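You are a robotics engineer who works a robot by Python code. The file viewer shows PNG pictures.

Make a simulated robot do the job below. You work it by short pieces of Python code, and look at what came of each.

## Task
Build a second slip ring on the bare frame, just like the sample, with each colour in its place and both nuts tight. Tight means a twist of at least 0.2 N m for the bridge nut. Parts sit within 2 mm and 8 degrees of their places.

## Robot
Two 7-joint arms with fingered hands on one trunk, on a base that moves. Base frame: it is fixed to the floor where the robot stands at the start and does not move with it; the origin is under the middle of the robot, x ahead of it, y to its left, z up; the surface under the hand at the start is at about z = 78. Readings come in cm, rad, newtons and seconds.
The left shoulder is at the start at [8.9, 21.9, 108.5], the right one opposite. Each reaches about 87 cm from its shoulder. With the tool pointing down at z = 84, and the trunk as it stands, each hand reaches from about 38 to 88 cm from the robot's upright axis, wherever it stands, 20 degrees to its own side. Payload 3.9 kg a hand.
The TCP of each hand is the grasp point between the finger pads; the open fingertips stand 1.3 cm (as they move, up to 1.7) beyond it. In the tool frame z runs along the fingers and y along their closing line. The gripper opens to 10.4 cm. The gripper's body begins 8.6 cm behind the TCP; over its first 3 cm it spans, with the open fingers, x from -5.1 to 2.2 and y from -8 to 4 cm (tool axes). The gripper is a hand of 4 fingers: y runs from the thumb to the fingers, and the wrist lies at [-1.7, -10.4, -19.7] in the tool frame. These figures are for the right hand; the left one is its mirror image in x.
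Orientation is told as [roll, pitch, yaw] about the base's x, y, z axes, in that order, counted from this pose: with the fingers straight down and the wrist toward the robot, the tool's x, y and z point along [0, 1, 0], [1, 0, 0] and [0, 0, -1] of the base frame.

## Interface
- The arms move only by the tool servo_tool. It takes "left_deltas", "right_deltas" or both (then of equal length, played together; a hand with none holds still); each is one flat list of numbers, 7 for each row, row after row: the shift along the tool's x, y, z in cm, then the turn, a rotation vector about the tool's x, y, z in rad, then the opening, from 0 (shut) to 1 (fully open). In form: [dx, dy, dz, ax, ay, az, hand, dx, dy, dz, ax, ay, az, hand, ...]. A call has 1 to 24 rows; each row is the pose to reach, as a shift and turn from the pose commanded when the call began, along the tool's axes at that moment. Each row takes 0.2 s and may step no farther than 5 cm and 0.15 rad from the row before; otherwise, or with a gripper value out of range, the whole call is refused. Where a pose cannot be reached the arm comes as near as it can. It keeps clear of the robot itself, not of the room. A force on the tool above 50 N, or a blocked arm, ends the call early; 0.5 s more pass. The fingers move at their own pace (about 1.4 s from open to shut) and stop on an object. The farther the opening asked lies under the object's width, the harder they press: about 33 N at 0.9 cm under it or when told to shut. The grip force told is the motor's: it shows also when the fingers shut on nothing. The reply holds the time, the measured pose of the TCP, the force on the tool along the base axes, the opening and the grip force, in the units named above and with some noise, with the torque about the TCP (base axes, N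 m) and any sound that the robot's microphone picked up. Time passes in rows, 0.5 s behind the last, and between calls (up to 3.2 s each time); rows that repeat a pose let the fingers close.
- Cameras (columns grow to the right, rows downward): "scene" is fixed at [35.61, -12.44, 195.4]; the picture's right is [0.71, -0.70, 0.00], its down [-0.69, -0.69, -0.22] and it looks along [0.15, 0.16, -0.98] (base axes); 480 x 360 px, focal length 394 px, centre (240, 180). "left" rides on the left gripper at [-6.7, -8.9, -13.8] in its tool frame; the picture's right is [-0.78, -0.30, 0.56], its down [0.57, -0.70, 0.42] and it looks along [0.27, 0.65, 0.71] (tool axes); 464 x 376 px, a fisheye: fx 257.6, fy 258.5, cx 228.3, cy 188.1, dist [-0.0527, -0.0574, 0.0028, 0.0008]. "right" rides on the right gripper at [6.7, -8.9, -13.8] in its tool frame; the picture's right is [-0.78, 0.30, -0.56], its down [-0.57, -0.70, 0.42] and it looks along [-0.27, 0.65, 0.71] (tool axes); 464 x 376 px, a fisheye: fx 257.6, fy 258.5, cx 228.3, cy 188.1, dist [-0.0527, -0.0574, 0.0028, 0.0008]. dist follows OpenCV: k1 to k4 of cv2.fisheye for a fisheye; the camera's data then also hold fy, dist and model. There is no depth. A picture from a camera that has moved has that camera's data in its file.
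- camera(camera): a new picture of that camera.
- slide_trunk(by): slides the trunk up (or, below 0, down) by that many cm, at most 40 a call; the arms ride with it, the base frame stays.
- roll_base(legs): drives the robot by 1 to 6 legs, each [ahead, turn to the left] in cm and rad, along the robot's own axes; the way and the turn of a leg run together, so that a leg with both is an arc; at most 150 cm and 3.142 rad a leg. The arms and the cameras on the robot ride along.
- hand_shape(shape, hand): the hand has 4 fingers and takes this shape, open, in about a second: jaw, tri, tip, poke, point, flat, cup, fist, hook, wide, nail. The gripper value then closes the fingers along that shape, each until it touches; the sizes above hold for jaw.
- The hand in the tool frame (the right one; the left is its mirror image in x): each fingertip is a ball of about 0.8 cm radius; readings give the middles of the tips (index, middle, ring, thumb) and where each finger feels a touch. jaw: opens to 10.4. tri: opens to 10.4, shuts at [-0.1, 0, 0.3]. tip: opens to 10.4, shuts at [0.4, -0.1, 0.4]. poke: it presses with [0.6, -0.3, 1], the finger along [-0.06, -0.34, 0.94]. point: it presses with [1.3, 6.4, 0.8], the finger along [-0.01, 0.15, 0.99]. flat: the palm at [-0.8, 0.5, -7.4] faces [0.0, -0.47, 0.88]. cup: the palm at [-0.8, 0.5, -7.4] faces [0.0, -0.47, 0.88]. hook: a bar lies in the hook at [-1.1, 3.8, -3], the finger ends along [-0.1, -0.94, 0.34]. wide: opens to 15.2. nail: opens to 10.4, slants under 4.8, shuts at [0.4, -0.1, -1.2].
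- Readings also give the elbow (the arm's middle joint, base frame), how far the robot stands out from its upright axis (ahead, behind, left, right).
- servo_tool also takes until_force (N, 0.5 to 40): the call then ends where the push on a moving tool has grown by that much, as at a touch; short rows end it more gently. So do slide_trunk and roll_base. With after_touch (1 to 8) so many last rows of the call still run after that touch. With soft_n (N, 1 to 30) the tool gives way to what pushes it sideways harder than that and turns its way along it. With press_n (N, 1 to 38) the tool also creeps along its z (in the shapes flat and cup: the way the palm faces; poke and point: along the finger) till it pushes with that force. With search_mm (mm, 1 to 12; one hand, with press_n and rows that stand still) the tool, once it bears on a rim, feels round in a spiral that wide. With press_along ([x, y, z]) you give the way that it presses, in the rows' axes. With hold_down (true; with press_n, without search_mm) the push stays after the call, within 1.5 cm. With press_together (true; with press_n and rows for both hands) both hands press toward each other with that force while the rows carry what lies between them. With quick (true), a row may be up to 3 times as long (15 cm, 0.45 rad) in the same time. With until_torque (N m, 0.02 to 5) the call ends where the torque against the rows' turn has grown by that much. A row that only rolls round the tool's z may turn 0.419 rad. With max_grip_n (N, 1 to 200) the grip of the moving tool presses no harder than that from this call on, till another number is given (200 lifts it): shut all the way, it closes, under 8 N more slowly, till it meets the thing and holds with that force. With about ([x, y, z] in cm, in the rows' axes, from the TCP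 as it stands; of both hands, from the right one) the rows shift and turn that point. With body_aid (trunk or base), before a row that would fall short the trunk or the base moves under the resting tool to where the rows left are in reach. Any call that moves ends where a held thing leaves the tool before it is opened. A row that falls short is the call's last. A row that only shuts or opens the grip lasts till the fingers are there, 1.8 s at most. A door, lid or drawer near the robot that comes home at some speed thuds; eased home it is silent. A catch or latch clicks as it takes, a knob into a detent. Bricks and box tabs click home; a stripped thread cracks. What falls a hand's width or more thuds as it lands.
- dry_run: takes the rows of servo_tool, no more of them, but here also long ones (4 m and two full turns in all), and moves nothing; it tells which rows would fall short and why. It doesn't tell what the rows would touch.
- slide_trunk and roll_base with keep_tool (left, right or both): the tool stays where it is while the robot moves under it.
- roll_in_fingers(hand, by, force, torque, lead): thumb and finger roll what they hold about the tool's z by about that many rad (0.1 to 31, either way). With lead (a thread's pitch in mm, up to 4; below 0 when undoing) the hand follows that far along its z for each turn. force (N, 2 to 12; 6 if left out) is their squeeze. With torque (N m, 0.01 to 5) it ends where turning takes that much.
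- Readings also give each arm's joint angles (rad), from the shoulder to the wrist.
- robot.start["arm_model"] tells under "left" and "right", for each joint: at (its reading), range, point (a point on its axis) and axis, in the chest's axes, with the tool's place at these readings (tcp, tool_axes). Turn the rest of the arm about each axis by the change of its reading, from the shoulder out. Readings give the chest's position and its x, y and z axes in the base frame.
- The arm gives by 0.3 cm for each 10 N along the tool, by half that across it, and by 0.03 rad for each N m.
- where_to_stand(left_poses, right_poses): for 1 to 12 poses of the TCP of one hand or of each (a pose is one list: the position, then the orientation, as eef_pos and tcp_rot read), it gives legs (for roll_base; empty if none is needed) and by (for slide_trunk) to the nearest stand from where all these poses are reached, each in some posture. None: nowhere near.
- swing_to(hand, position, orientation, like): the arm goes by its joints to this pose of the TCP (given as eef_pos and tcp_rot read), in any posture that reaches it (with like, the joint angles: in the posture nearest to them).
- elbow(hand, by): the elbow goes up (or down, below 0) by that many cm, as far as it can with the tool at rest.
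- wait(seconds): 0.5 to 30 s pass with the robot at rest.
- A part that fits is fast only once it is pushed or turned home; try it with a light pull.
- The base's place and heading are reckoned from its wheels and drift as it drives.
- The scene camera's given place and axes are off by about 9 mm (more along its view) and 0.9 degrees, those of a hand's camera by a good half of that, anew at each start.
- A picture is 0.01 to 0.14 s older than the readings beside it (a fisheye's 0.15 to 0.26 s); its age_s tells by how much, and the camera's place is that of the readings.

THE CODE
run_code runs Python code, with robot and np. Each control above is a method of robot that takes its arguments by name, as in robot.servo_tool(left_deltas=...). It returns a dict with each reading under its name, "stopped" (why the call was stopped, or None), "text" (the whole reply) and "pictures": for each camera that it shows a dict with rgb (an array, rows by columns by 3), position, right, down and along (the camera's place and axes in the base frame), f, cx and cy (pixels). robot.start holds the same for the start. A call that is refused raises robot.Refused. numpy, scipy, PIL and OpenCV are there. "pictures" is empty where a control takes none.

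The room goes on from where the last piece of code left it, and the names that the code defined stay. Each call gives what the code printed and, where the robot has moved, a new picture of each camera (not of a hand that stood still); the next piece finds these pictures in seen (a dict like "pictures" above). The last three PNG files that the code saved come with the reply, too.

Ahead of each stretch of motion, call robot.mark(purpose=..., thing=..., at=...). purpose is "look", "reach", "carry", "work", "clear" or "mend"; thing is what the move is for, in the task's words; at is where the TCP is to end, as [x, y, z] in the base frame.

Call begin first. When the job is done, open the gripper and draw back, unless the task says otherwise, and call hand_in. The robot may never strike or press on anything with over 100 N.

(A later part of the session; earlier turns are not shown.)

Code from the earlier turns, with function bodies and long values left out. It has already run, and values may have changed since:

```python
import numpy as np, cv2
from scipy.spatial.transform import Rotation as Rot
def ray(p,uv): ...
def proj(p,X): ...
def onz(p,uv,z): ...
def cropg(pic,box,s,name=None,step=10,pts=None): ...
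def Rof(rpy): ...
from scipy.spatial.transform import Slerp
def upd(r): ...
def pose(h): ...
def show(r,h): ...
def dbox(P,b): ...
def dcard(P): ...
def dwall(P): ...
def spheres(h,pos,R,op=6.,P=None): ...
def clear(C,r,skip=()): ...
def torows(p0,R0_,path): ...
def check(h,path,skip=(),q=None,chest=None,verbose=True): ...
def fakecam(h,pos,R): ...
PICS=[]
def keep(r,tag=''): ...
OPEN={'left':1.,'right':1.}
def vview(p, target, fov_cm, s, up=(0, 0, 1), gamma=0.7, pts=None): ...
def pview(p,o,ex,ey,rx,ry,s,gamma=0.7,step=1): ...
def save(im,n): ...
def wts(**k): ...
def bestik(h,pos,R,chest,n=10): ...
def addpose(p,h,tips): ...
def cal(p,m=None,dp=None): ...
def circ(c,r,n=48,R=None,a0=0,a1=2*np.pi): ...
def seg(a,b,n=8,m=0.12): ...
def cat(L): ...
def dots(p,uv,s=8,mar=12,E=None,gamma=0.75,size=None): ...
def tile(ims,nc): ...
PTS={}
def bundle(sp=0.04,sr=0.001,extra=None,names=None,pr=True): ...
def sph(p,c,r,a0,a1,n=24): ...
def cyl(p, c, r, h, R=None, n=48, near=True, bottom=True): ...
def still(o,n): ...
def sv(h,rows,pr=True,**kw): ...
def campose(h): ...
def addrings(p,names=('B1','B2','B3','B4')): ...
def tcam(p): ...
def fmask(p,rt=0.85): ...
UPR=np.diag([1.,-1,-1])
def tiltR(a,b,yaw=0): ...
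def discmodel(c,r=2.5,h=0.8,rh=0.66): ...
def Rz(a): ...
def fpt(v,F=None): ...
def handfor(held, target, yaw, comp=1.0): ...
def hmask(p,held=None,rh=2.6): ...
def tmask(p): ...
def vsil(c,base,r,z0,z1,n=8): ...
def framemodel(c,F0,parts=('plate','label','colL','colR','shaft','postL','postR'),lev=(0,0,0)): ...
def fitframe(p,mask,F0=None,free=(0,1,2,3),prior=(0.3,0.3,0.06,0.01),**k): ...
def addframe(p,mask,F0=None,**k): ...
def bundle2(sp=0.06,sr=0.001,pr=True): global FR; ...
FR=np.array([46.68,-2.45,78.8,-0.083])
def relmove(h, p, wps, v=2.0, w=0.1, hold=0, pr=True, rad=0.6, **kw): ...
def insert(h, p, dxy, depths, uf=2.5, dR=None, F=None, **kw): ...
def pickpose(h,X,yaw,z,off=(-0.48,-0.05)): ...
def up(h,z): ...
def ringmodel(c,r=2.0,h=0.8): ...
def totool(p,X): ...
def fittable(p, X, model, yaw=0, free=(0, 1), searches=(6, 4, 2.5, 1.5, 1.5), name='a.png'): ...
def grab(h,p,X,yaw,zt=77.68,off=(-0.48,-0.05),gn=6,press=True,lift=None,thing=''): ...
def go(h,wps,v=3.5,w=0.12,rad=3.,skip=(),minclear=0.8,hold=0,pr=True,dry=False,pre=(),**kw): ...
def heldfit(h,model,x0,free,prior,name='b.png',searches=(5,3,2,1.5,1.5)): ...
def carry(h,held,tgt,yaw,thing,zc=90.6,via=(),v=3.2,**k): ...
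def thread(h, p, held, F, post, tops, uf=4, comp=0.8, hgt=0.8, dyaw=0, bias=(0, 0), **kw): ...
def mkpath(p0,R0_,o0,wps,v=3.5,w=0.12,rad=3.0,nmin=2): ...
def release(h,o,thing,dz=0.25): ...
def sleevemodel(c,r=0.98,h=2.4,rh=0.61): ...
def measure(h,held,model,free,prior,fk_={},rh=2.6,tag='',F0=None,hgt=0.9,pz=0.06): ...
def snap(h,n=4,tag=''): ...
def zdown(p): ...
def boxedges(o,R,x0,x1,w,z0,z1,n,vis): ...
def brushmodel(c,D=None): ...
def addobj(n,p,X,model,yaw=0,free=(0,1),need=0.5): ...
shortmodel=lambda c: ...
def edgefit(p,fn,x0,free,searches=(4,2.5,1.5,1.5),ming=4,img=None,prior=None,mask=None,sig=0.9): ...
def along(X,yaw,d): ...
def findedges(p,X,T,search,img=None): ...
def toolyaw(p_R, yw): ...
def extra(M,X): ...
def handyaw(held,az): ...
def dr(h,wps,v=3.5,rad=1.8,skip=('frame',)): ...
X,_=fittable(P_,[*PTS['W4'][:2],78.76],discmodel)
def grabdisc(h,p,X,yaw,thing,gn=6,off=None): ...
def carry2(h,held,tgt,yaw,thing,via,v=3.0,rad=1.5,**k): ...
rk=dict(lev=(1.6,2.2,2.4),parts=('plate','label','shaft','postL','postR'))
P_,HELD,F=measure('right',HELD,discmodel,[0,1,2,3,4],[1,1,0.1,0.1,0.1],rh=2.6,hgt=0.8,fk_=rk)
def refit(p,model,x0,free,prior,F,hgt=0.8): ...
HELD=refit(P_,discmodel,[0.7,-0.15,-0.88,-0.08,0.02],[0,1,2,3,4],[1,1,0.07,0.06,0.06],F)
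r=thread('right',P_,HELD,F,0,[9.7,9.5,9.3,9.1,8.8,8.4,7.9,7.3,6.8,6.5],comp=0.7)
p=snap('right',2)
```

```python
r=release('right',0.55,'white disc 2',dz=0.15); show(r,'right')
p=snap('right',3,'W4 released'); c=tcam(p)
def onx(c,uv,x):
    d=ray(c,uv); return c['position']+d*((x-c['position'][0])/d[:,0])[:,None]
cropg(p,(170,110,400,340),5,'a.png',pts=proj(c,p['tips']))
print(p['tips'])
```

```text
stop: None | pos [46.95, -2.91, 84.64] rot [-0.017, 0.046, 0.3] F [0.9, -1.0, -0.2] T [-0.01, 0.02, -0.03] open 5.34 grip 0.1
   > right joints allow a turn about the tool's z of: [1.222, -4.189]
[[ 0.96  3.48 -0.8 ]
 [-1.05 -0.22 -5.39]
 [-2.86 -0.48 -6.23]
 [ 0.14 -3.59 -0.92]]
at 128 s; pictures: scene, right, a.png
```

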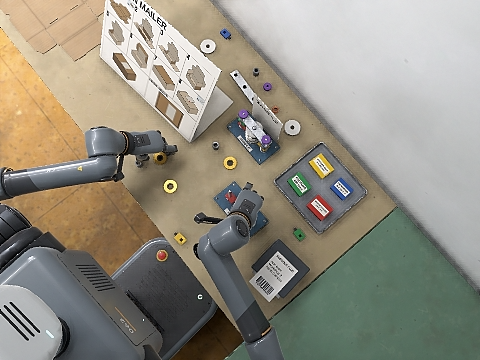

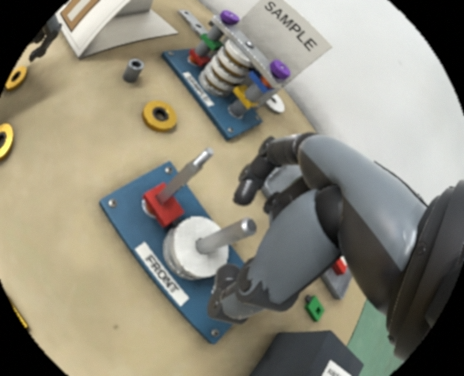

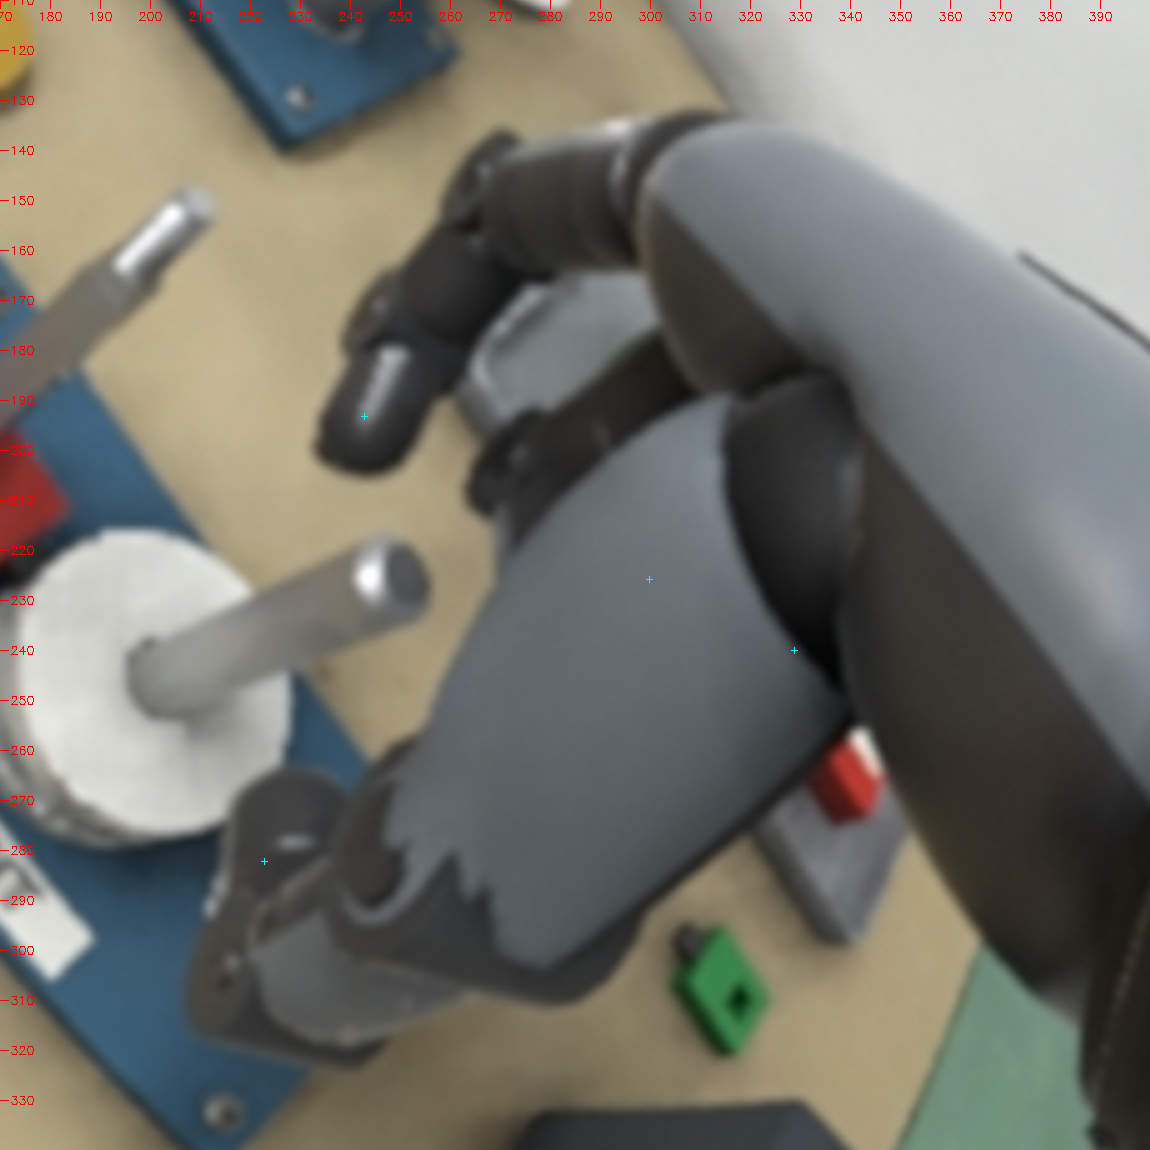

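```python
print('index DIP,PIP,MCP',onx(c,[(244,173),(266,145),(303,148)],1.9).round(1),'middle PIP',onx(c,[(271,202)],-0.35).round(1),'thumb',onx(c,[(214,300),(243,278)],0.9).round(1))
def spheres(h,pos,R,op=6.,P=None):
    s=1 if h=='right' else -1; g=op/2
    L=[([6.7,-8.9,-13.8],2.8),([3.5,-9,-16],2.0),([-1.7,-10.4,-19.7],4.6),([-1.7,-7.5,-15.8],3.9),
       ([1.0,g+.75,-1.0],.85),([1.1,g+2.0,-2.0],.95),([1.1,g*0.8+2.9,-4.3],1.05),([1.1,g*0.4+2.3,-6.2],1.05),
       ([0,-g-.75,-1.0],.9),([0,-g-2.3,-2.2],1.1),([0.2,-g*0.7-3,-5.2],1.5),([0,-5,-8.5],2.0)]
    for x in(-1.1,-3.4): L+=[([x,2.6,-4.0],1.05),([x,0,-4.3],.95),([x,2.4,-6],1.1)]
    for x in(-3.2,-1.45,0.3):
        for t in(0,.33,.66,1): L.append(([x,1.9-6.5*t,-8.0-5.5*t],1.95+0.4*t))
    C=[pos+R@(np.array(a)*[s,1,1]) for a,b in L]; r=[b for a,b in L]
    if P is not None:
        for t in np.linspace(0,1,9): C.append(P[3]*(1-t)+P[5]*t); r.append(5.5)
        for t in np.linspace(0,1,6): C.append(P[1]*(1-t)+P[3]*t); r.append(6.)
    return np.array(C),np.array(r)
def pickpose(h,X,yaw,z,off=(-0.48,-0.05),tilt=0.,zt=-1.15):
    # tilt: about the closing axis; z is the TCP height the untilted hand would have
    R0_=Rof([0,0,yaw]); s=1 if h=='left' else -1; o=np.array([off[0]*s,off[1],0])
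    p=np.array([X[0],X[1],0.])-R0_@o; p[2]=z
    R=R0_@Rot.from_rotvec([0,tilt,0]).as_matrix(); piv=o+[0,0,zt]
    return p+R0_@piv-R@piv,R
for yaw,tilt in ((-0.9,0),(-0.6,0),(-0.3,0),(0,0),(0,-0.2),(0.3,-0.2),(0.6,-0.2),(1.0,-0.25),(1.4,-0.25)):
    ph,Rh=pickpose('right',PTS['W5'],yaw,80.5,off=(-0.5,-0.1),tilt=tilt)
    wps=[up('right',90.4),([40.5,-3,89.3],Rof([0,0,0.3+0.2*(yaw-0.3)]),0.55),([30.5,-9,82],Rof([0,0,0.3+(yaw-0.3)*0.8]),0.55),(ph+[0,1,0.5],Rh,0.55),(ph,Rh,0.55),(ph-[0,0,2.8],Rh,0.55)]
    print(yaw,tilt,(Rh@[-1.7,-10.4,-19.7]+ph).round(0),dr('right',wps))
```

```text
index DIP,PIP,MCP [[ 1.9  4.2 -1.8]
 [ 1.9  6.  -3.8]
 [ 1.9  1.8 -8. ]] middle PIP [[-0.3  2.5 -2.8]] thumb [[ 0.9 -5.3 -2.1]
 [ 0.9 -4.3 -4.2]]
-0.9 0 [ 21. -10. 100.] (15, {'printer': 2.2, 'label': 0.3}, 'every row is in reach')
-0.6 0 [ 19. -12. 100.] (14, {'printer': 1.9, 'label': 0.2}, 'every row is in reach')
-0.3 0 [ 19. -15. 100.] (13, {'printer': 1.5, 'label': 0.7}, 'every row is in reach')
0 0 [ 19. -19. 100.] (13, {'printer': 1.6, 'label': 1.1}, 'every row is in reach')
0 -0.2 [ 19. -15. 100.] (13, {'printer': 1.7, 'label': 1.1}, 'every row is in reach')
0.3 -0.2 [ 19. -18. 100.] (13, {'printer': 2.9, 'label': 0.5}, 'every row is in reach')
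0.6 -0.2 [ 20. -21. 100.] (13, {'printer': 2.6, 'label': 0.2}, 'every row is in reach')
1.0 -0.25 [ 21. -24. 100.] (13, {'printer': 2.8, 'label': 1.0}, 'every row is in reach')
1.4 -0.25 [ 25. -26. 100.] (15, {'printer': 3.7, 'label': 1.7}, 'every row is in reach')
at 128 s; pictures: scene
```

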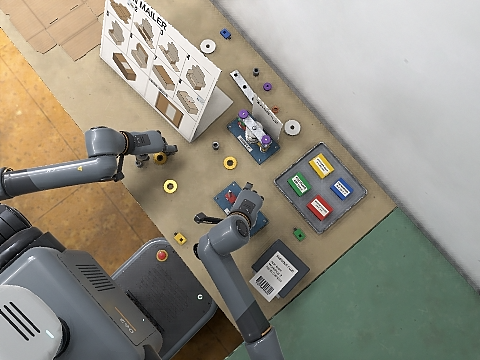

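```python
YH=np.array([27.95,3.68,78.76])
ph,Rh=pickpose('right',along(YH,1.585,0.3),-0.12,80.8,off=(-0.45,-0.12))
robot.mark(purpose='reach',thing='yellow brush',at=[float(ph[0]),float(ph[1]),77.7])
r=go('right',[up('right',90.4),([40,-1.5,89.3],Rof([0,0,0.15]),0.4),(ph+[1,-0.3,2],Rh,0.33),(ph,Rh,0.33)],rad=1.5,skip=('frame',),v=3.3,hold=1)
P_=snap('right',4,'yellow hover')
X,yw=fittable(P_,YH,brushmodel,1.585,(0,1,5))
```

```text
n 12 ikerr 0.00 {} q [ 0.3   0.41 -1.56  2.17 -0.36 -1.86  1.67]
stop: None | pos [28.09, 3.52, 80.93] rot [0.004, -0.001, -0.114] F [-0.1, 1.0, 0.2] T [0.03, 0.04, -0.02] open 3.44 grip 0.0
   > right joints allow a turn about the tool's z of: [0.698, -2.094]
part [27.96  3.63 78.76] yaw 1.594 rms 0.31 inl 0.98 tool [-0.03 -0.15  2.06]
at 131 s; pictures: scene, right, a.png
```

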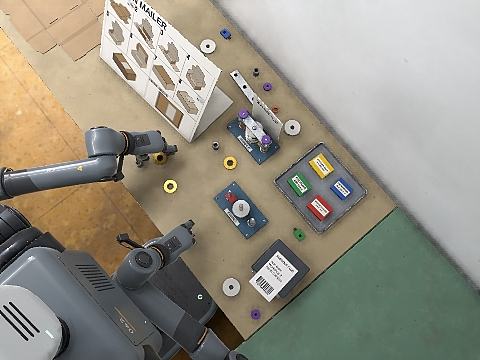

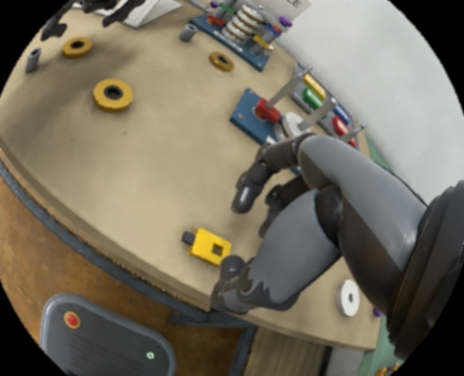

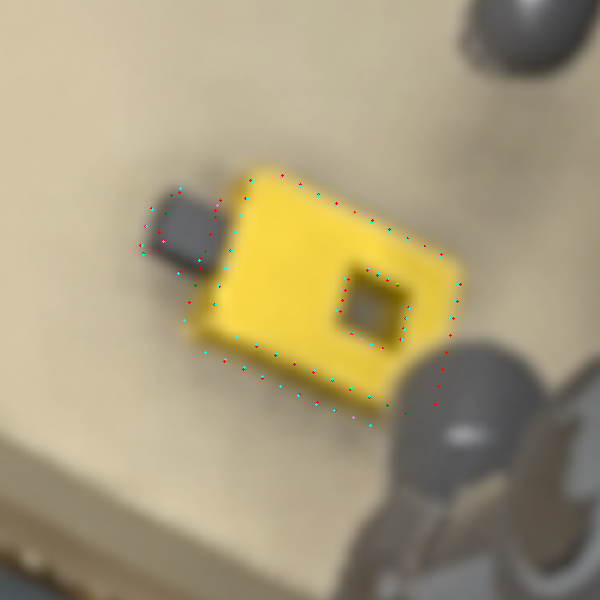

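```python
print('edge',onz(cal(P_),[(120,241),(170,279),(80,205)],77.97).round(2))
PUNDER=P_
cropg(P_,(0,180,380,376),3.2,'c.png',step=20)
OPEN['right']=0.29
r=grab('right',P_,along(X,yw,0.3),-0.11,off=(-0.45,-0.12),gn=7,thing='yellow brush')
p,HELD=heldfit('right',brushmodel,[0.15,-0.1,r['right_eef_pos'][2]-78.72,0,0,toolyaw(pose('right')[1],yw)],[0,1,2,5],[1,1,0.04,.1,.1,0.3])
assert r['right_gripper_force']>4 and 1.5<r['right_opening']<2.1
yh=handyaw(HELD,FR[3]+np.pi/2); print(yh)
r=carry2('right',HELD,[0,-5,10.95],yh,'yellow brush',[(33,0.5,83.5),(41,-5.5,90.2)])
rk=dict(lev=(1.6,3.0,2.4),parts=('plate','label','shaft','postL','postR'))
P_,HELD,F=measure('right',HELD,brushmodel,[0,1,2,3,4,5],[1,1,0.06,0.1,0.1,0.3],rh=2.0,hgt=0.8,fk_=rk)
```

```text
edge [[25.34 10.5  77.97]
 [24.48  6.21 77.97]
 [26.09 14.23 77.97]]
down [28.0, 3.28, 77.78] [0.2, -0.9, 0.8] None
stop: None | pos [28.11, 3.33, 77.65] rot [-0.007, -0.002, -0.116] F [0.4, -1.2, 4.0] T [0.05, -0.04, -0.01] open 1.81 grip 6.9
   > left_mean force: [0.04, 0.19, 0.08]
   > right_mean force: [0.31, -0.25, 2.26]
   > right_touch: [[0.72, 1.08, -0.9], -, -, [0.26, -1.19, -1.09]]
   > right joints allow a turn about the tool's z of: [0.873, -3.142]
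   tips [[0.93, 1.54, -1.29], [-1.11, -0.3, -5.29], [-3.04, -0.69, -6.11], [0.11, -1.86, -1.45]]
held [ 0.154 -0.004 -1.066  0.     0.     0.188] rms 0.38 inl 0.96
-0.26857833540359
n 14 ikerr 0.00 {'printer': 6.6} q [ 0.4   0.6  -0.97  2.22  0.02 -1.78  1.4 ]
stop: None | pos [46.03, -7.5, 88.23] rot [0.005, -0.001, -0.271] F [0.3, 0.2, 0.3] T [0.05, 0.0, 0.0] open 1.69 grip 7.5
   > right_touch: [[0.6, 0.87, -0.99], -, -, [0.23, -1.19, -1.2]]
   > right joints allow a turn about the tool's z of: [0.349, -4.712]
held [ 0.203 -0.066 -1.058 -0.009 -0.014  0.189] rms 0.45 inl 0.92 | frame [46.566 -2.336 78.932 -0.08 ] prior [46.69 -2.3  78.95 -0.08] rms 0.26 inl 0.95
   part top in frame [-0.18 -4.99 10.51] bottom [-0.17 -5.    9.71] axis [-0.007  0.011  1.   ] yaw rel 1.569
at 138 s; pictures: scene, right, c.png, b.png, a.png
```

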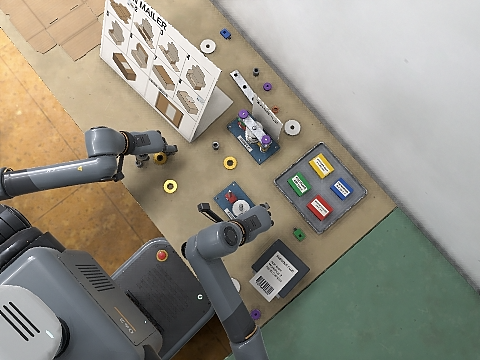

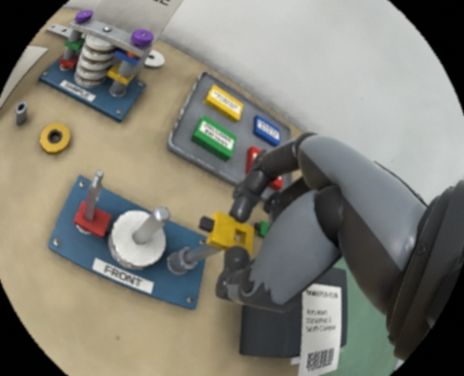

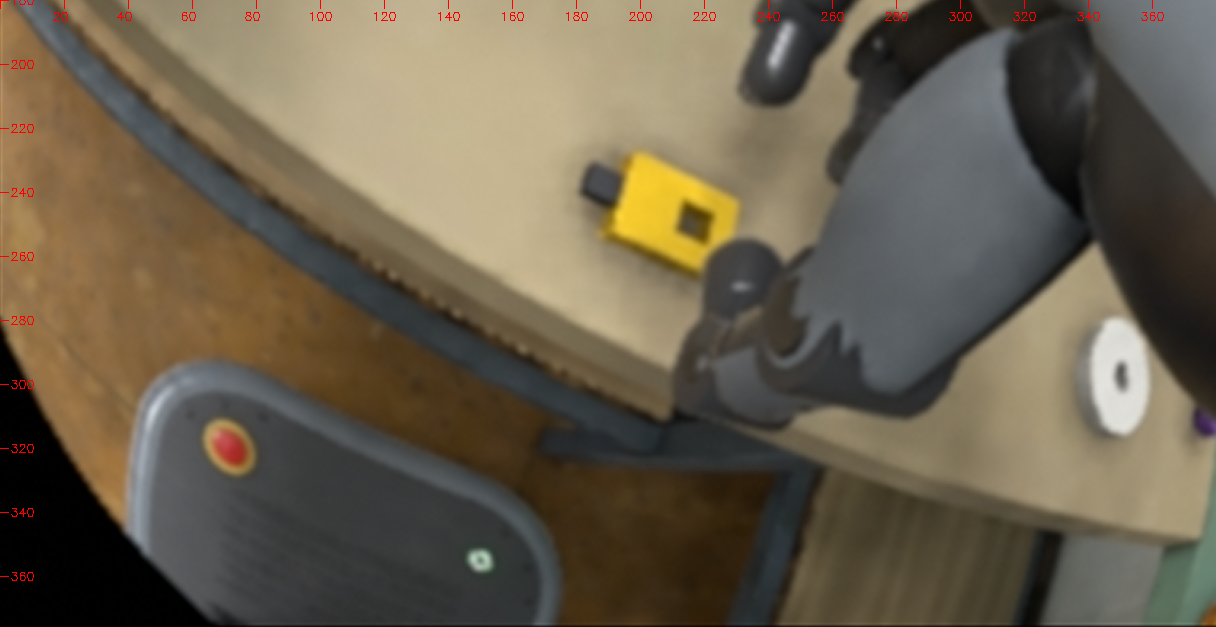

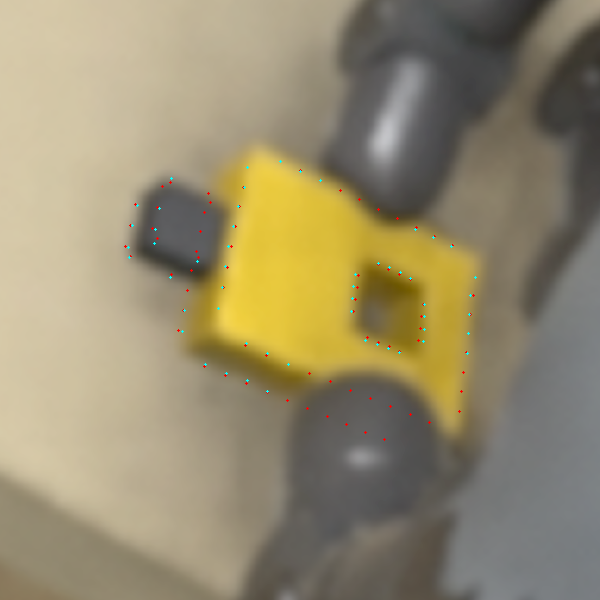

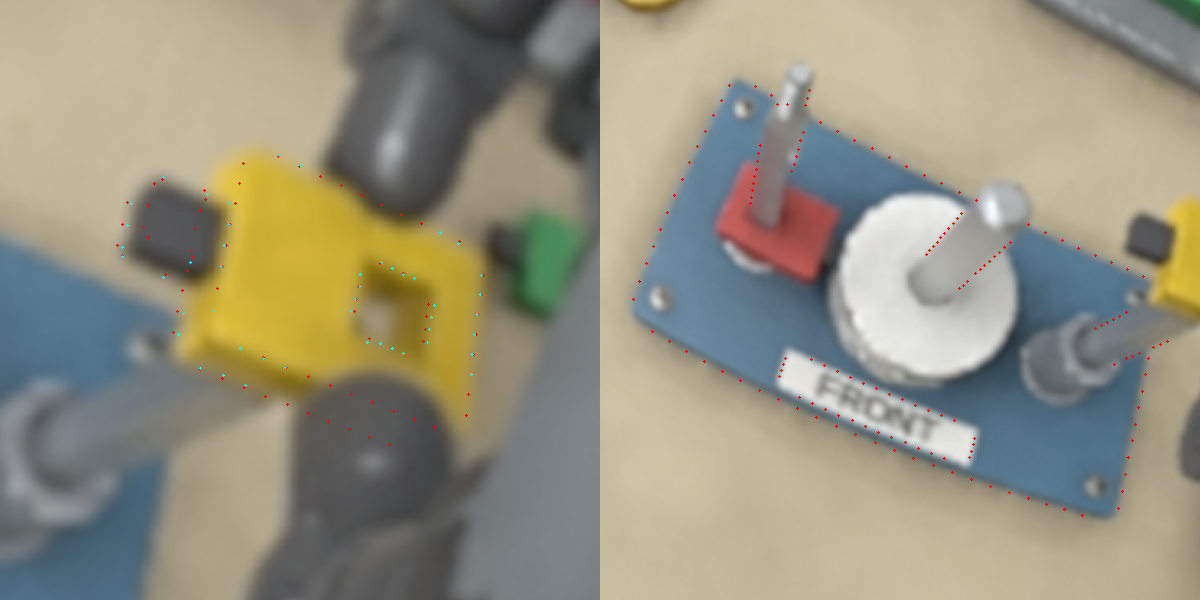

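```python
r=thread('right',P_,HELD,F,-5,[10.52,10.45,10.25,10.0,9.6,9.1,8.75,8.5,8.25,8.0,7.7,7.4],comp=0.5,dyaw=0)
p=snap('right',2); cropg(p,(150,170,310,330),4,'a.png')
```

```text
stop: None | pos [46.37, -7.6, 85.26] rot [0.008, 0.009, -0.272] F [-0.4, 0.5, 0.6] T [0.0, 0.02, -0.02] open 1.68 grip 7.6
   > right_touch: [[0.62, 0.91, -0.98], -, -, [0.25, -1.24, -1.06]]
   > right joints allow a turn about the tool's z of: [0.698, -4.712]
   tips [[0.82, 1.37, -1.16], [-1.11, -0.17, -5.64], [-3.06, -0.52, -6.4], [0.03, -1.87, -1.35]]
at 140 s; pictures: scene, right, a.png
```

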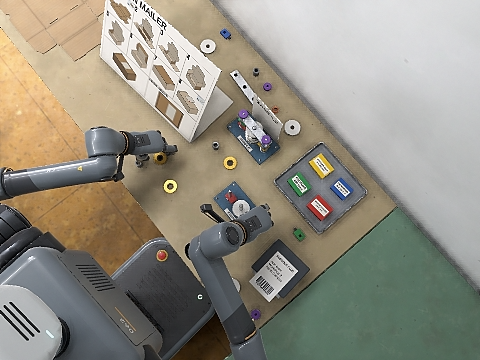

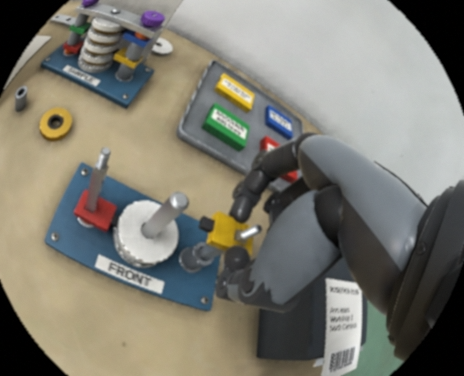

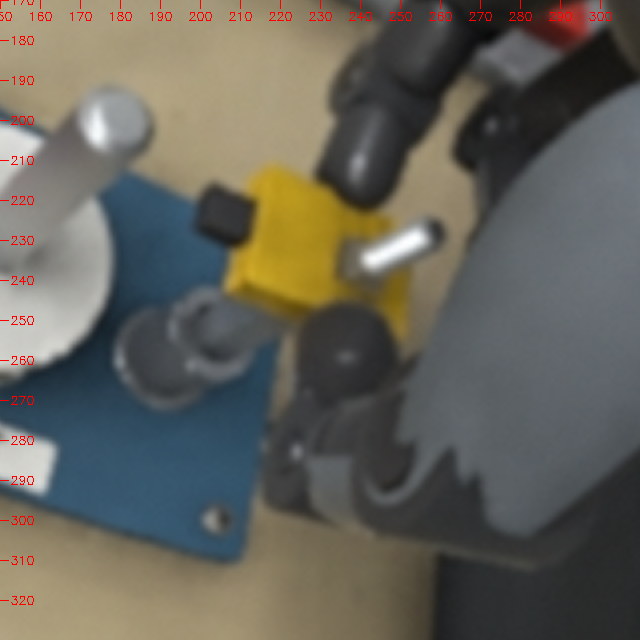

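```python
r=release('right',0.36,'yellow brush',dz=0.1); show(r,'right')
p=snap('right',3,'yellow released'); cropg(p,(90,170,290,330),4,'b.png')
ph,Rh=pickpose('right',PTS['W5'],0.03,80.3,off=(-0.5,-0.12))
robot.mark(purpose='reach',thing='white disc 3',at=[float(ph[0]),float(ph[1]),77.8])
r=go('right',[up('right',90.2),([40.5,-7,89.3],Rof([0,0,-0.2]),0.55),([30.2,-9.5,81.5],Rof([0,0,0]),0.55),(ph+[0,1,0.2],Rh,0.55),(ph,Rh,0.55)],rad=1.5,skip=('frame',),v=3.2,hold=1)
PW5=snap('right',4,'W5 hover')
XW5,_=fittable(PW5,[*PTS['W5'][:2],78.76],discmodel)
```

```text
stop: None | pos [46.28, -7.57, 85.39] rot [0.008, 0.009, -0.272] F [-0.4, 0.1, 0.0] T [0.0, 0.02, 0.02] open 2.36 grip 0.0
   > right joints allow a turn about the tool's z of: [0.698, -4.712]
n 13 ikerr 0.00 {'printer': 1.6, 'label': 1.0} q [-0.6   0.86 -0.76  2.49 -0.43 -1.08  1.04]
stop: None | pos [29.32, -16.91, 80.42] rot [-0.004, 0.0, 0.038] F [-0.7, -0.2, 0.2] T [-0.03, 0.04, 0.0] open 5.71 grip 0.0
   > right joints allow a turn about the tool's z of: [1.571, 0.0]
part [ 29.07 -16.58  78.76] yaw 0.000 rms 0.53 inl 0.97 tool [ 0.45 -0.24  1.74]
at 144 s; pictures: scene, right, b.png, a.png
```

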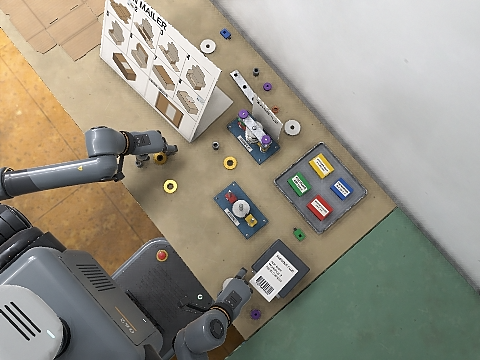

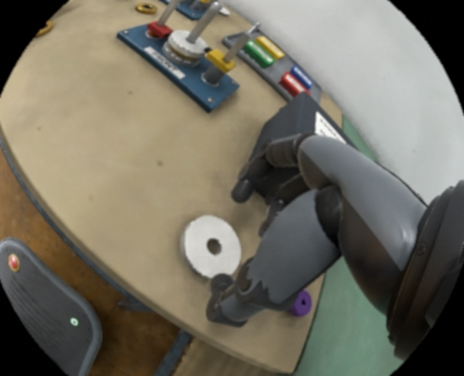

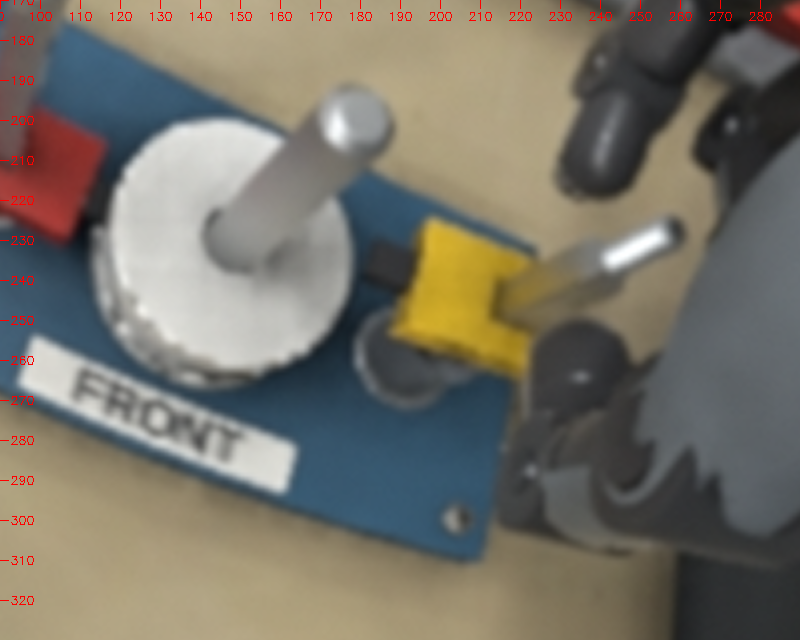

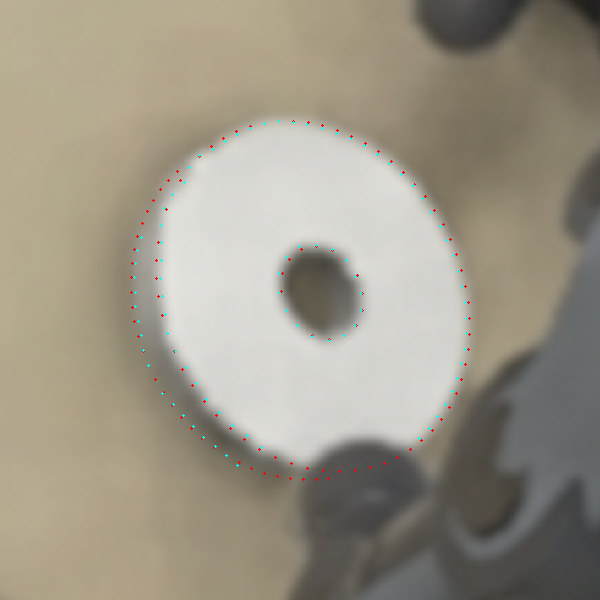

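```python
def frameoff(p,**k):
    F,j=fitframe(p,hmask(p),FR,prior=(0.3,0.3,0.08,0.003),**k); return F
def onpost(p,F,post,top,model,yaw=0,free=(2,),prior=None,searches=(5,3,2,1.5)):
    q=zdown(p); x,i=edgefit(q,model(q),[*(UPR@fpt([0,post,top],F)),0,0,yaw],free,mask=tmask(p),searches=searches,prior=prior)
    print('top in frame',((UPR@x[:3]-F[:3])@Rz(F[3])).round(2),'tilt',x[3:5].round(3),'yaw %.3f rms %.2f inl %.2f'%(x[5]-F[3],i['rms'],i['inl'])); return dots(q,i['uv'],size=500,mar=15)
PYR=[p for p in PICS if p.get('tag')=='yellow released'][0]
F=frameoff(PYR,lev=(1.6,3.0,5),parts=('plate','label','shaft','postL','postR'))
ims=[onpost(PYR,F,-5,4.0,brushmodel,FR[3]+np.pi/2,(2,3,4))]
F=frameoff(PW5,lev=(1.6,3.0,5),parts=('plate','label','shaft','postL','postR'))
ims.append(onpost(PW5,F,-5,4.0,brushmodel,FR[3]+np.pi/2,(2,3,4)))
save(tile(ims,2),'a.png')
save(pview(cal(PW5),F[:3],Rz(F[3])@[0,-1,0],[0,0,1],(-9,9),(-2,10),60),'b.png')
```

```text
top in frame [-0.   -5.    4.61] tilt [0.018 0.279] yaw 1.571 rms 0.42 inl 0.86
top in frame [-0.   -5.    4.11] tilt [0.029 0.047] yaw 1.571 rms 0.36 inl 0.81
at 144 s; pictures: a.png, b.png
```

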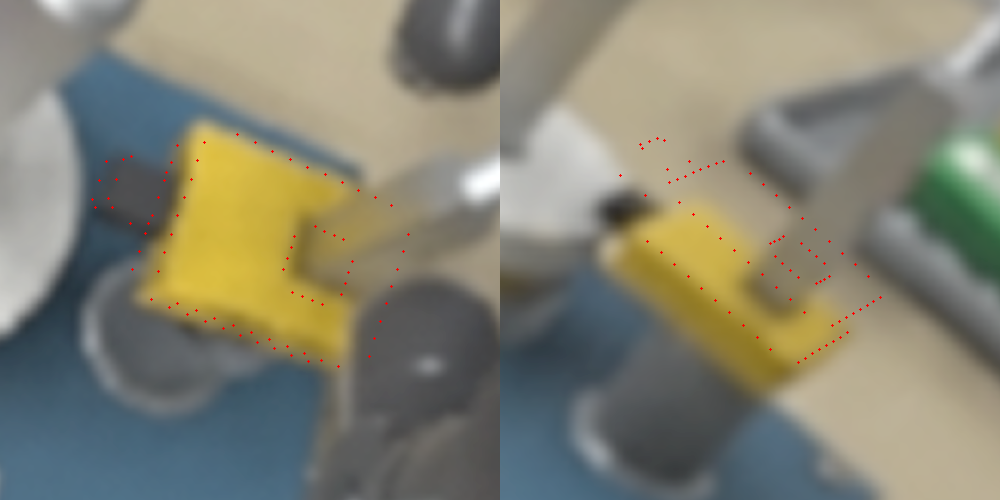

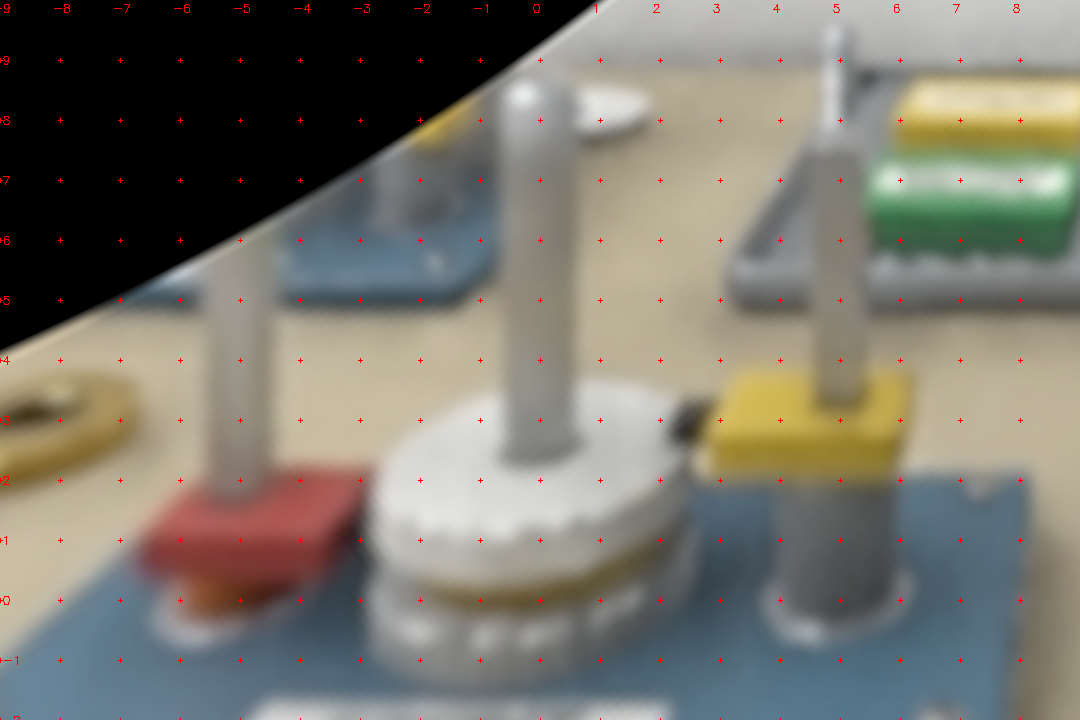

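```python
def refresh(h):
    # fingertips and pose of a hand that has stood still are in the last reply already
    return snap(h,4,'hover')
P_=refresh('left')
X,_=fittable(P_,[*PTS['B4'][:2],78.74],ringmodel,name='c.png')
r=grab('left',P_,X,-0.38,off=(-0.4,0.05),gn=6,thing='brass ring 2')
p,HELD=heldfit('left',ringmodel,[-0.35,0,r['left_eef_pos'][2]-78.74,0,0],[0,1,2],[1,1,0.06,.2,.2])
assert r['left_gripper_force']>4 and 3.2<r['left_opening']<3.8
HELD[2]+=0.1; HELD[3]=-0.06
r=carry2('left',HELD,[0,0,9.95],-0.35,'brass ring 2',[(41.5,20,85.5),(45,6.5,90.5),(46.6,-0.5,90.2)])
lk=dict(lev=(1.6,3.0,3.2),parts=('plate','label','shaft','postL','postR'))
P_,HELD,F=measure('left',HELD,ringmodel,[0,1,2,3,4],[1,1,0.1,0.08,0.08],rh=2.1,hgt=0.8,fk_=lk)
```

```text
part [40.15 26.41 78.74] yaw 0.000 rms 0.43 inl 0.94 tool [-0.32  0.19  1.9 ]
down [40.17, 26.6, 78.03] [0.1, -1.1, 1.1] None
stop: None | pos [40.29, 26.67, 77.56] rot [0.004, -0.001, -0.388] F [-1.1, 1.6, 3.0] T [-0.03, -0.03, -0.01] open 3.52 grip 6.1
   > left_mean force: [-0.33, 0.16, 1.68]
   > left_touch: [[-0.69, 1.89, -0.78], -, -, [-0.13, -2.05, -1.24]]
   > right_mean force: [0.11, 0.01, -0.03]
   > left joints allow a turn about the tool's z of: [3.84, -1.745]
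   tips [[-0.88, 2.44, -1.15], [1.09, -0.35, -5.67], [3.04, -0.54, -6.4], [-0.04, -2.54, -1.41]]
held [-0.274  0.025 -1.178  0.     0.   ] rms 0.41 inl 0.89
n 17 ikerr 0.00 {'card': 6.8} q [ 0.38  0.36 -0.9   2.08  0.14 -1.54  0.77]
stop: None | pos [46.95, -1.86, 87.78] rot [-0.003, 0.055, -0.342] F [0.6, 0.2, -0.9] T [-0.01, -0.01, 0.02] open 3.42 grip 5.8
   > left_touch: [[-0.57, 1.99, -0.76], -, -, [-0.35, -2.09, -0.45]]
   > left joints allow a turn about the tool's z of: [4.014, -0.873]
held [-0.383 -0.166 -1.041 -0.107 -0.076] rms 0.39 inl 0.88 | frame [46.697 -2.315 78.696 -0.08 ] prior [46.71 -2.28 78.78 -0.08] rms 0.39 inl 0.93
   part top in frame [0.03 0.17 9.96] bottom [0.05 0.1  9.16] axis [-0.03   0.088  0.996] yaw rel 1.309
at 152 s; pictures: scene, left, c.png, b.png, a.png
```

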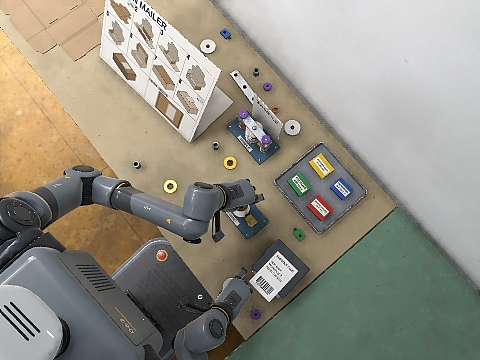

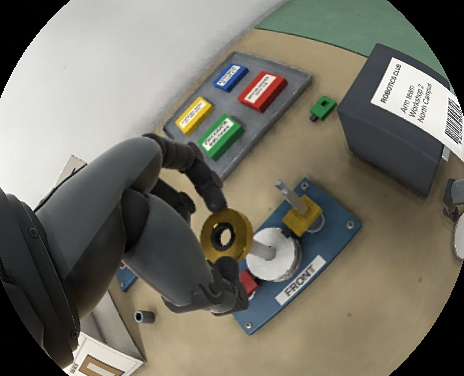

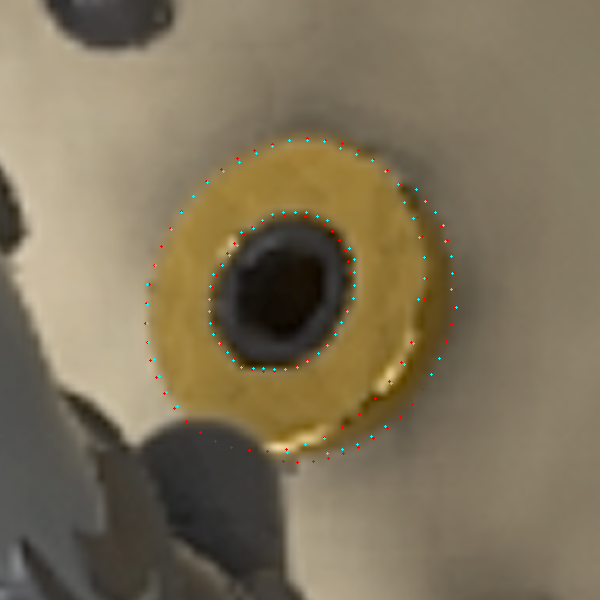

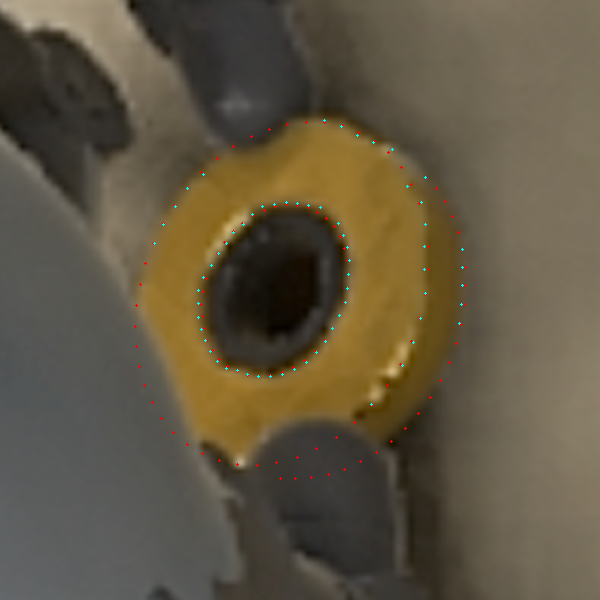

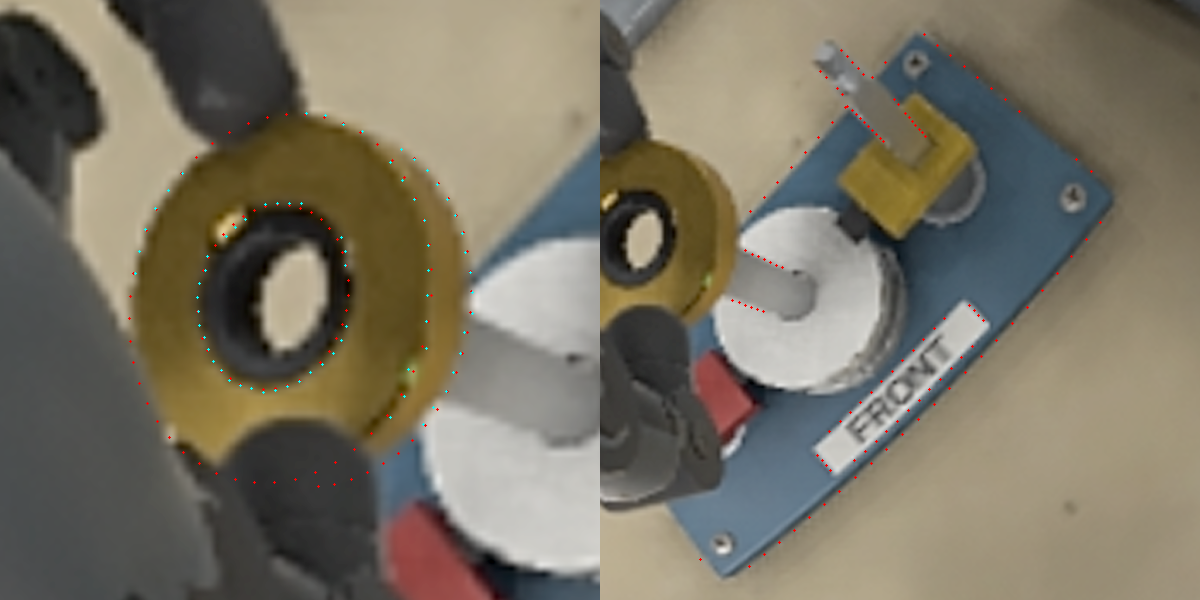

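```python
r=thread('left',P_,HELD,F,0,[9.7,9.5,9.3,9.1,8.8,8.4,7.9,7.3,6.9,6.7],comp=0.6)
ok=r['left_eef_pos'][2]<85.2
if ok:
    r=release('left',0.46,'brass ring 2',dz=0.3); show(r,'left')
p=snap('left',3,'ring2 released'); cropg(p,(170,130,370,340),4,'a.png')
```

```text
stop: None | pos [46.83, -1.77, 84.47] rot [0.045, 0.092, -0.339] F [-0.2, 0.3, -0.2] T [0.0, -0.01, 0.0] open 3.42 grip 6.5
   > left_touch: [[-0.65, 1.96, -0.84], -, -, [-0.28, -2.18, -0.44]]
   > left joints allow a turn about the tool's z of: [4.014, -1.047]
   tips [[-0.88, 2.34, -1.22], [1.09, -0.35, -5.67], [3.04, -0.54, -6.4], [-0.06, -2.52, -1.33]]
stop: None | pos [46.93, -1.95, 84.75] rot [0.045, 0.091, -0.338] F [0.6, 0.3, -0.2] T [0.0, 0.0, -0.01] open 4.45 grip 0.0
   > left joints allow a turn about the tool's z of: [4.014, -1.047]
at 155 s; pictures: scene, left, a.png
```

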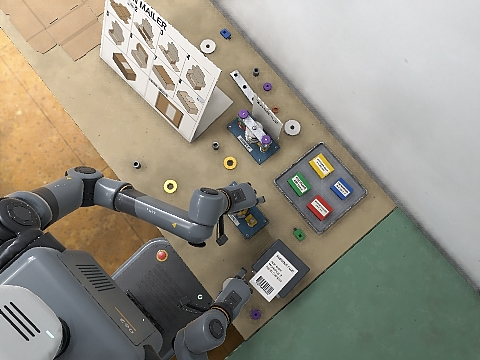

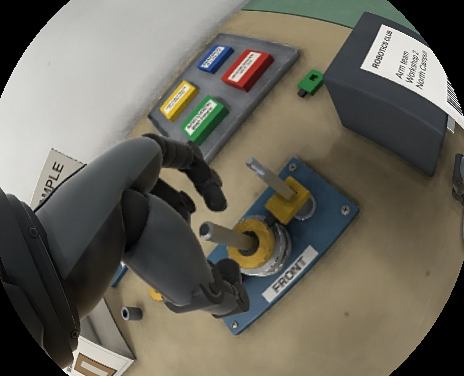

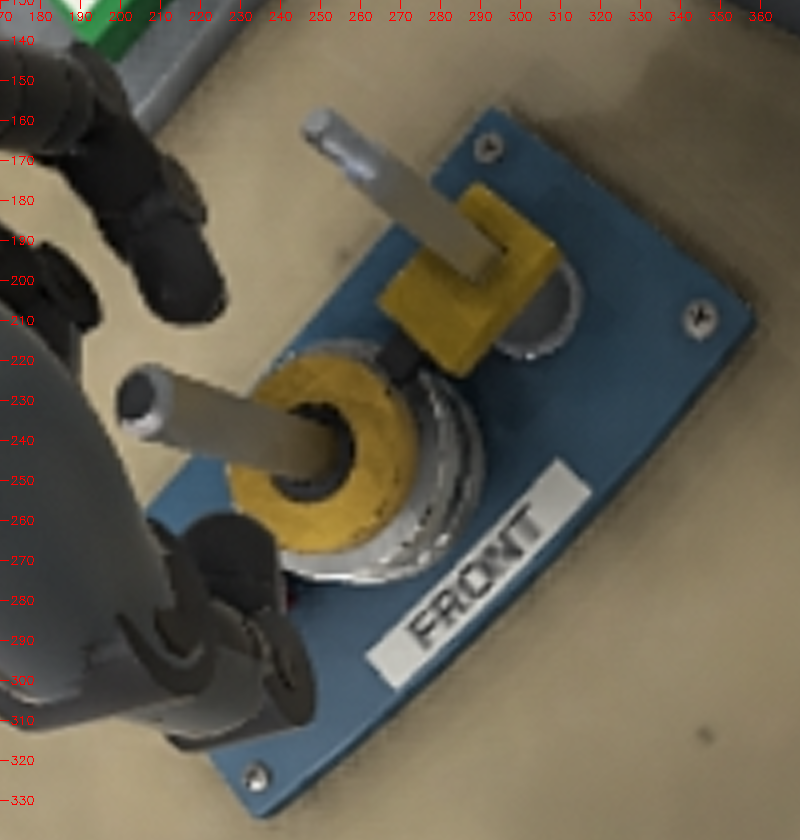

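```python
F=frameoff(p,**lk); im=onpost(p,F,0,3.2,ringmodel,0,(0,1,2)); im2=onpost(p,F,-5,3.2,brushmodel,FR[3]+np.pi/2,(2,5),searches=(2,1.5)); save(tile([im,im2],2),'b.png')
G3=np.array([34.33,29.3,80.35])
for yaw in (-0.35,-0.1,0.15):
    ph,Rh=pickpose('left',G3,yaw,82.0,off=(-0.33,0.12))
    wps=[up('left',90.6),([45,7,90.3],Rof([0,0,-0.3]),0.32),([38,23,84],Rh,0.3),(ph+[0.3,-0.5,0.8],Rh,0.3),(ph,Rh,0.3)]
    t=dr('left',wps); print(yaw,t)
    if t[2].startswith('every'): break
robot.mark(purpose='reach',thing='long grey spacer 2',at=[float(ph[0]),float(ph[1]),78.5])
r=go('left',wps,rad=1.5,skip=('frame',),v=3.5,hold=1)
P_=snap('left',4,'G3 hover'); X,_=fittable(P_,G3,sleevemodel)
```

```text
top in frame [-0.05  0.01  3.39] tilt [0. 0.] yaw 0.081 rms 0.47 inl 0.81
top in frame [-0.   -5.    3.43] tilt [0. 0.] yaw 1.571 rms 0.50 inl 0.91
-0.35 (14, {}, 'every row is in reach')
n 15 ikerr 0.00 {} q [-0.77  1.04 -0.08  2.46  0.5  -0.74  0.32]
stop: None | pos [34.28, 29.77, 81.9] rot [-0.002, 0.001, -0.348] F [0.3, -0.3, -0.1] T [0.01, 0.0, -0.01] open 3.2 grip 0.2
   > left joints allow a turn about the tool's z of: [4.014, -2.094]
part [33.93 29.56 80.35] yaw 0.000 rms 0.46 inl 0.90 tool [-0.24 -0.24  1.39]
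at 159 s; pictures: scene, left, b.png, a.png
```

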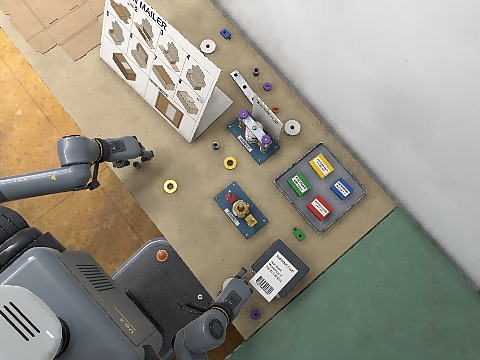

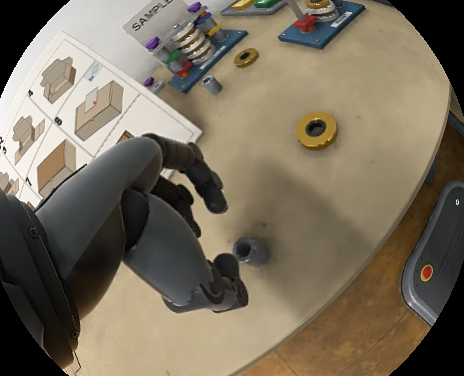

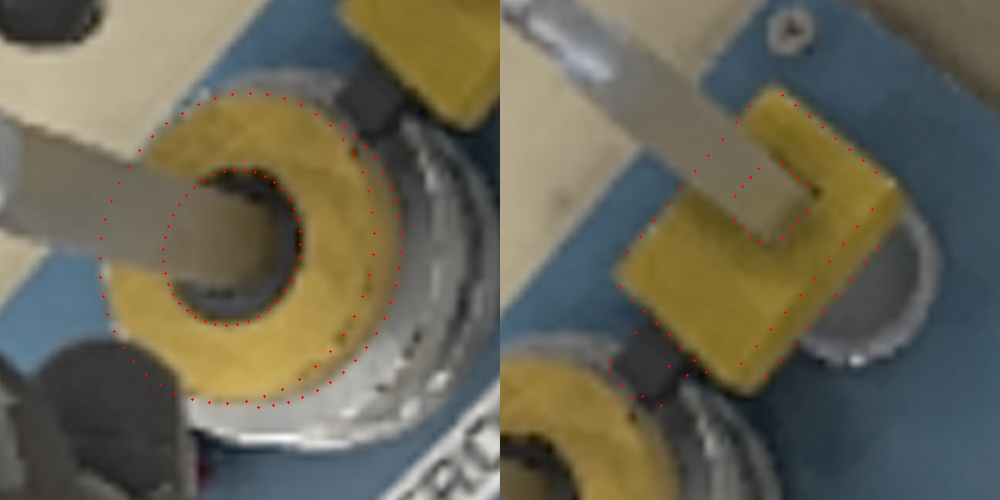

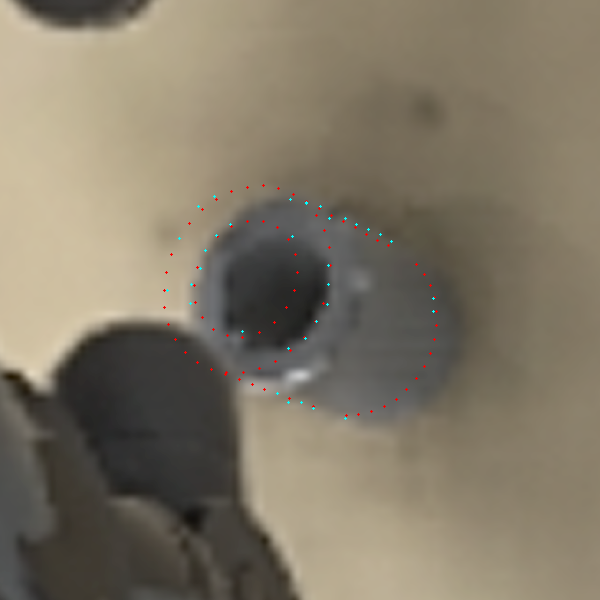

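```python
def fittable(p,X,model,yaw=0,free=(0,1),searches=(3,2,1.5,1.5),name='a.png',spread=0.35):
    q=zdown(p); m=tmask(p); best=None
    for dx in(-spread,0,spread):
        for dy in(-spread,0,spread):
            x,i=edgefit(q,model(q),[*(UPR@(np.array(X)+[dx,dy,0])),0,0,yaw],free,searches=searches,mask=m)
            Xs,Ts=model(q)(x); E,n,st=findedges(q,Xs,Ts,1.0); sc=(np.sqrt(st)*i['ok']).sum()
            if best is None or sc>best[0]: best=(sc,x,i)
    _,x,i=best; X=UPR@x[:3]; print('part',X.round(2),'yaw %.3f rms %.2f inl %.2f'%(x[5],i['rms'],i['inl']),'tool',totool(p,X).round(2))
    save(dots(q,i['uv'],size=600,mar=22,E=i['E']),name); return X,x[5]
X,_=fittable(P_,G3,sleevemodel)
```

```text
part [33.93 29.56 80.35] yaw 0.000 rms 0.47 inl 0.92 tool [-0.25 -0.24  1.39]
at 159 s; pictures: a.png
```

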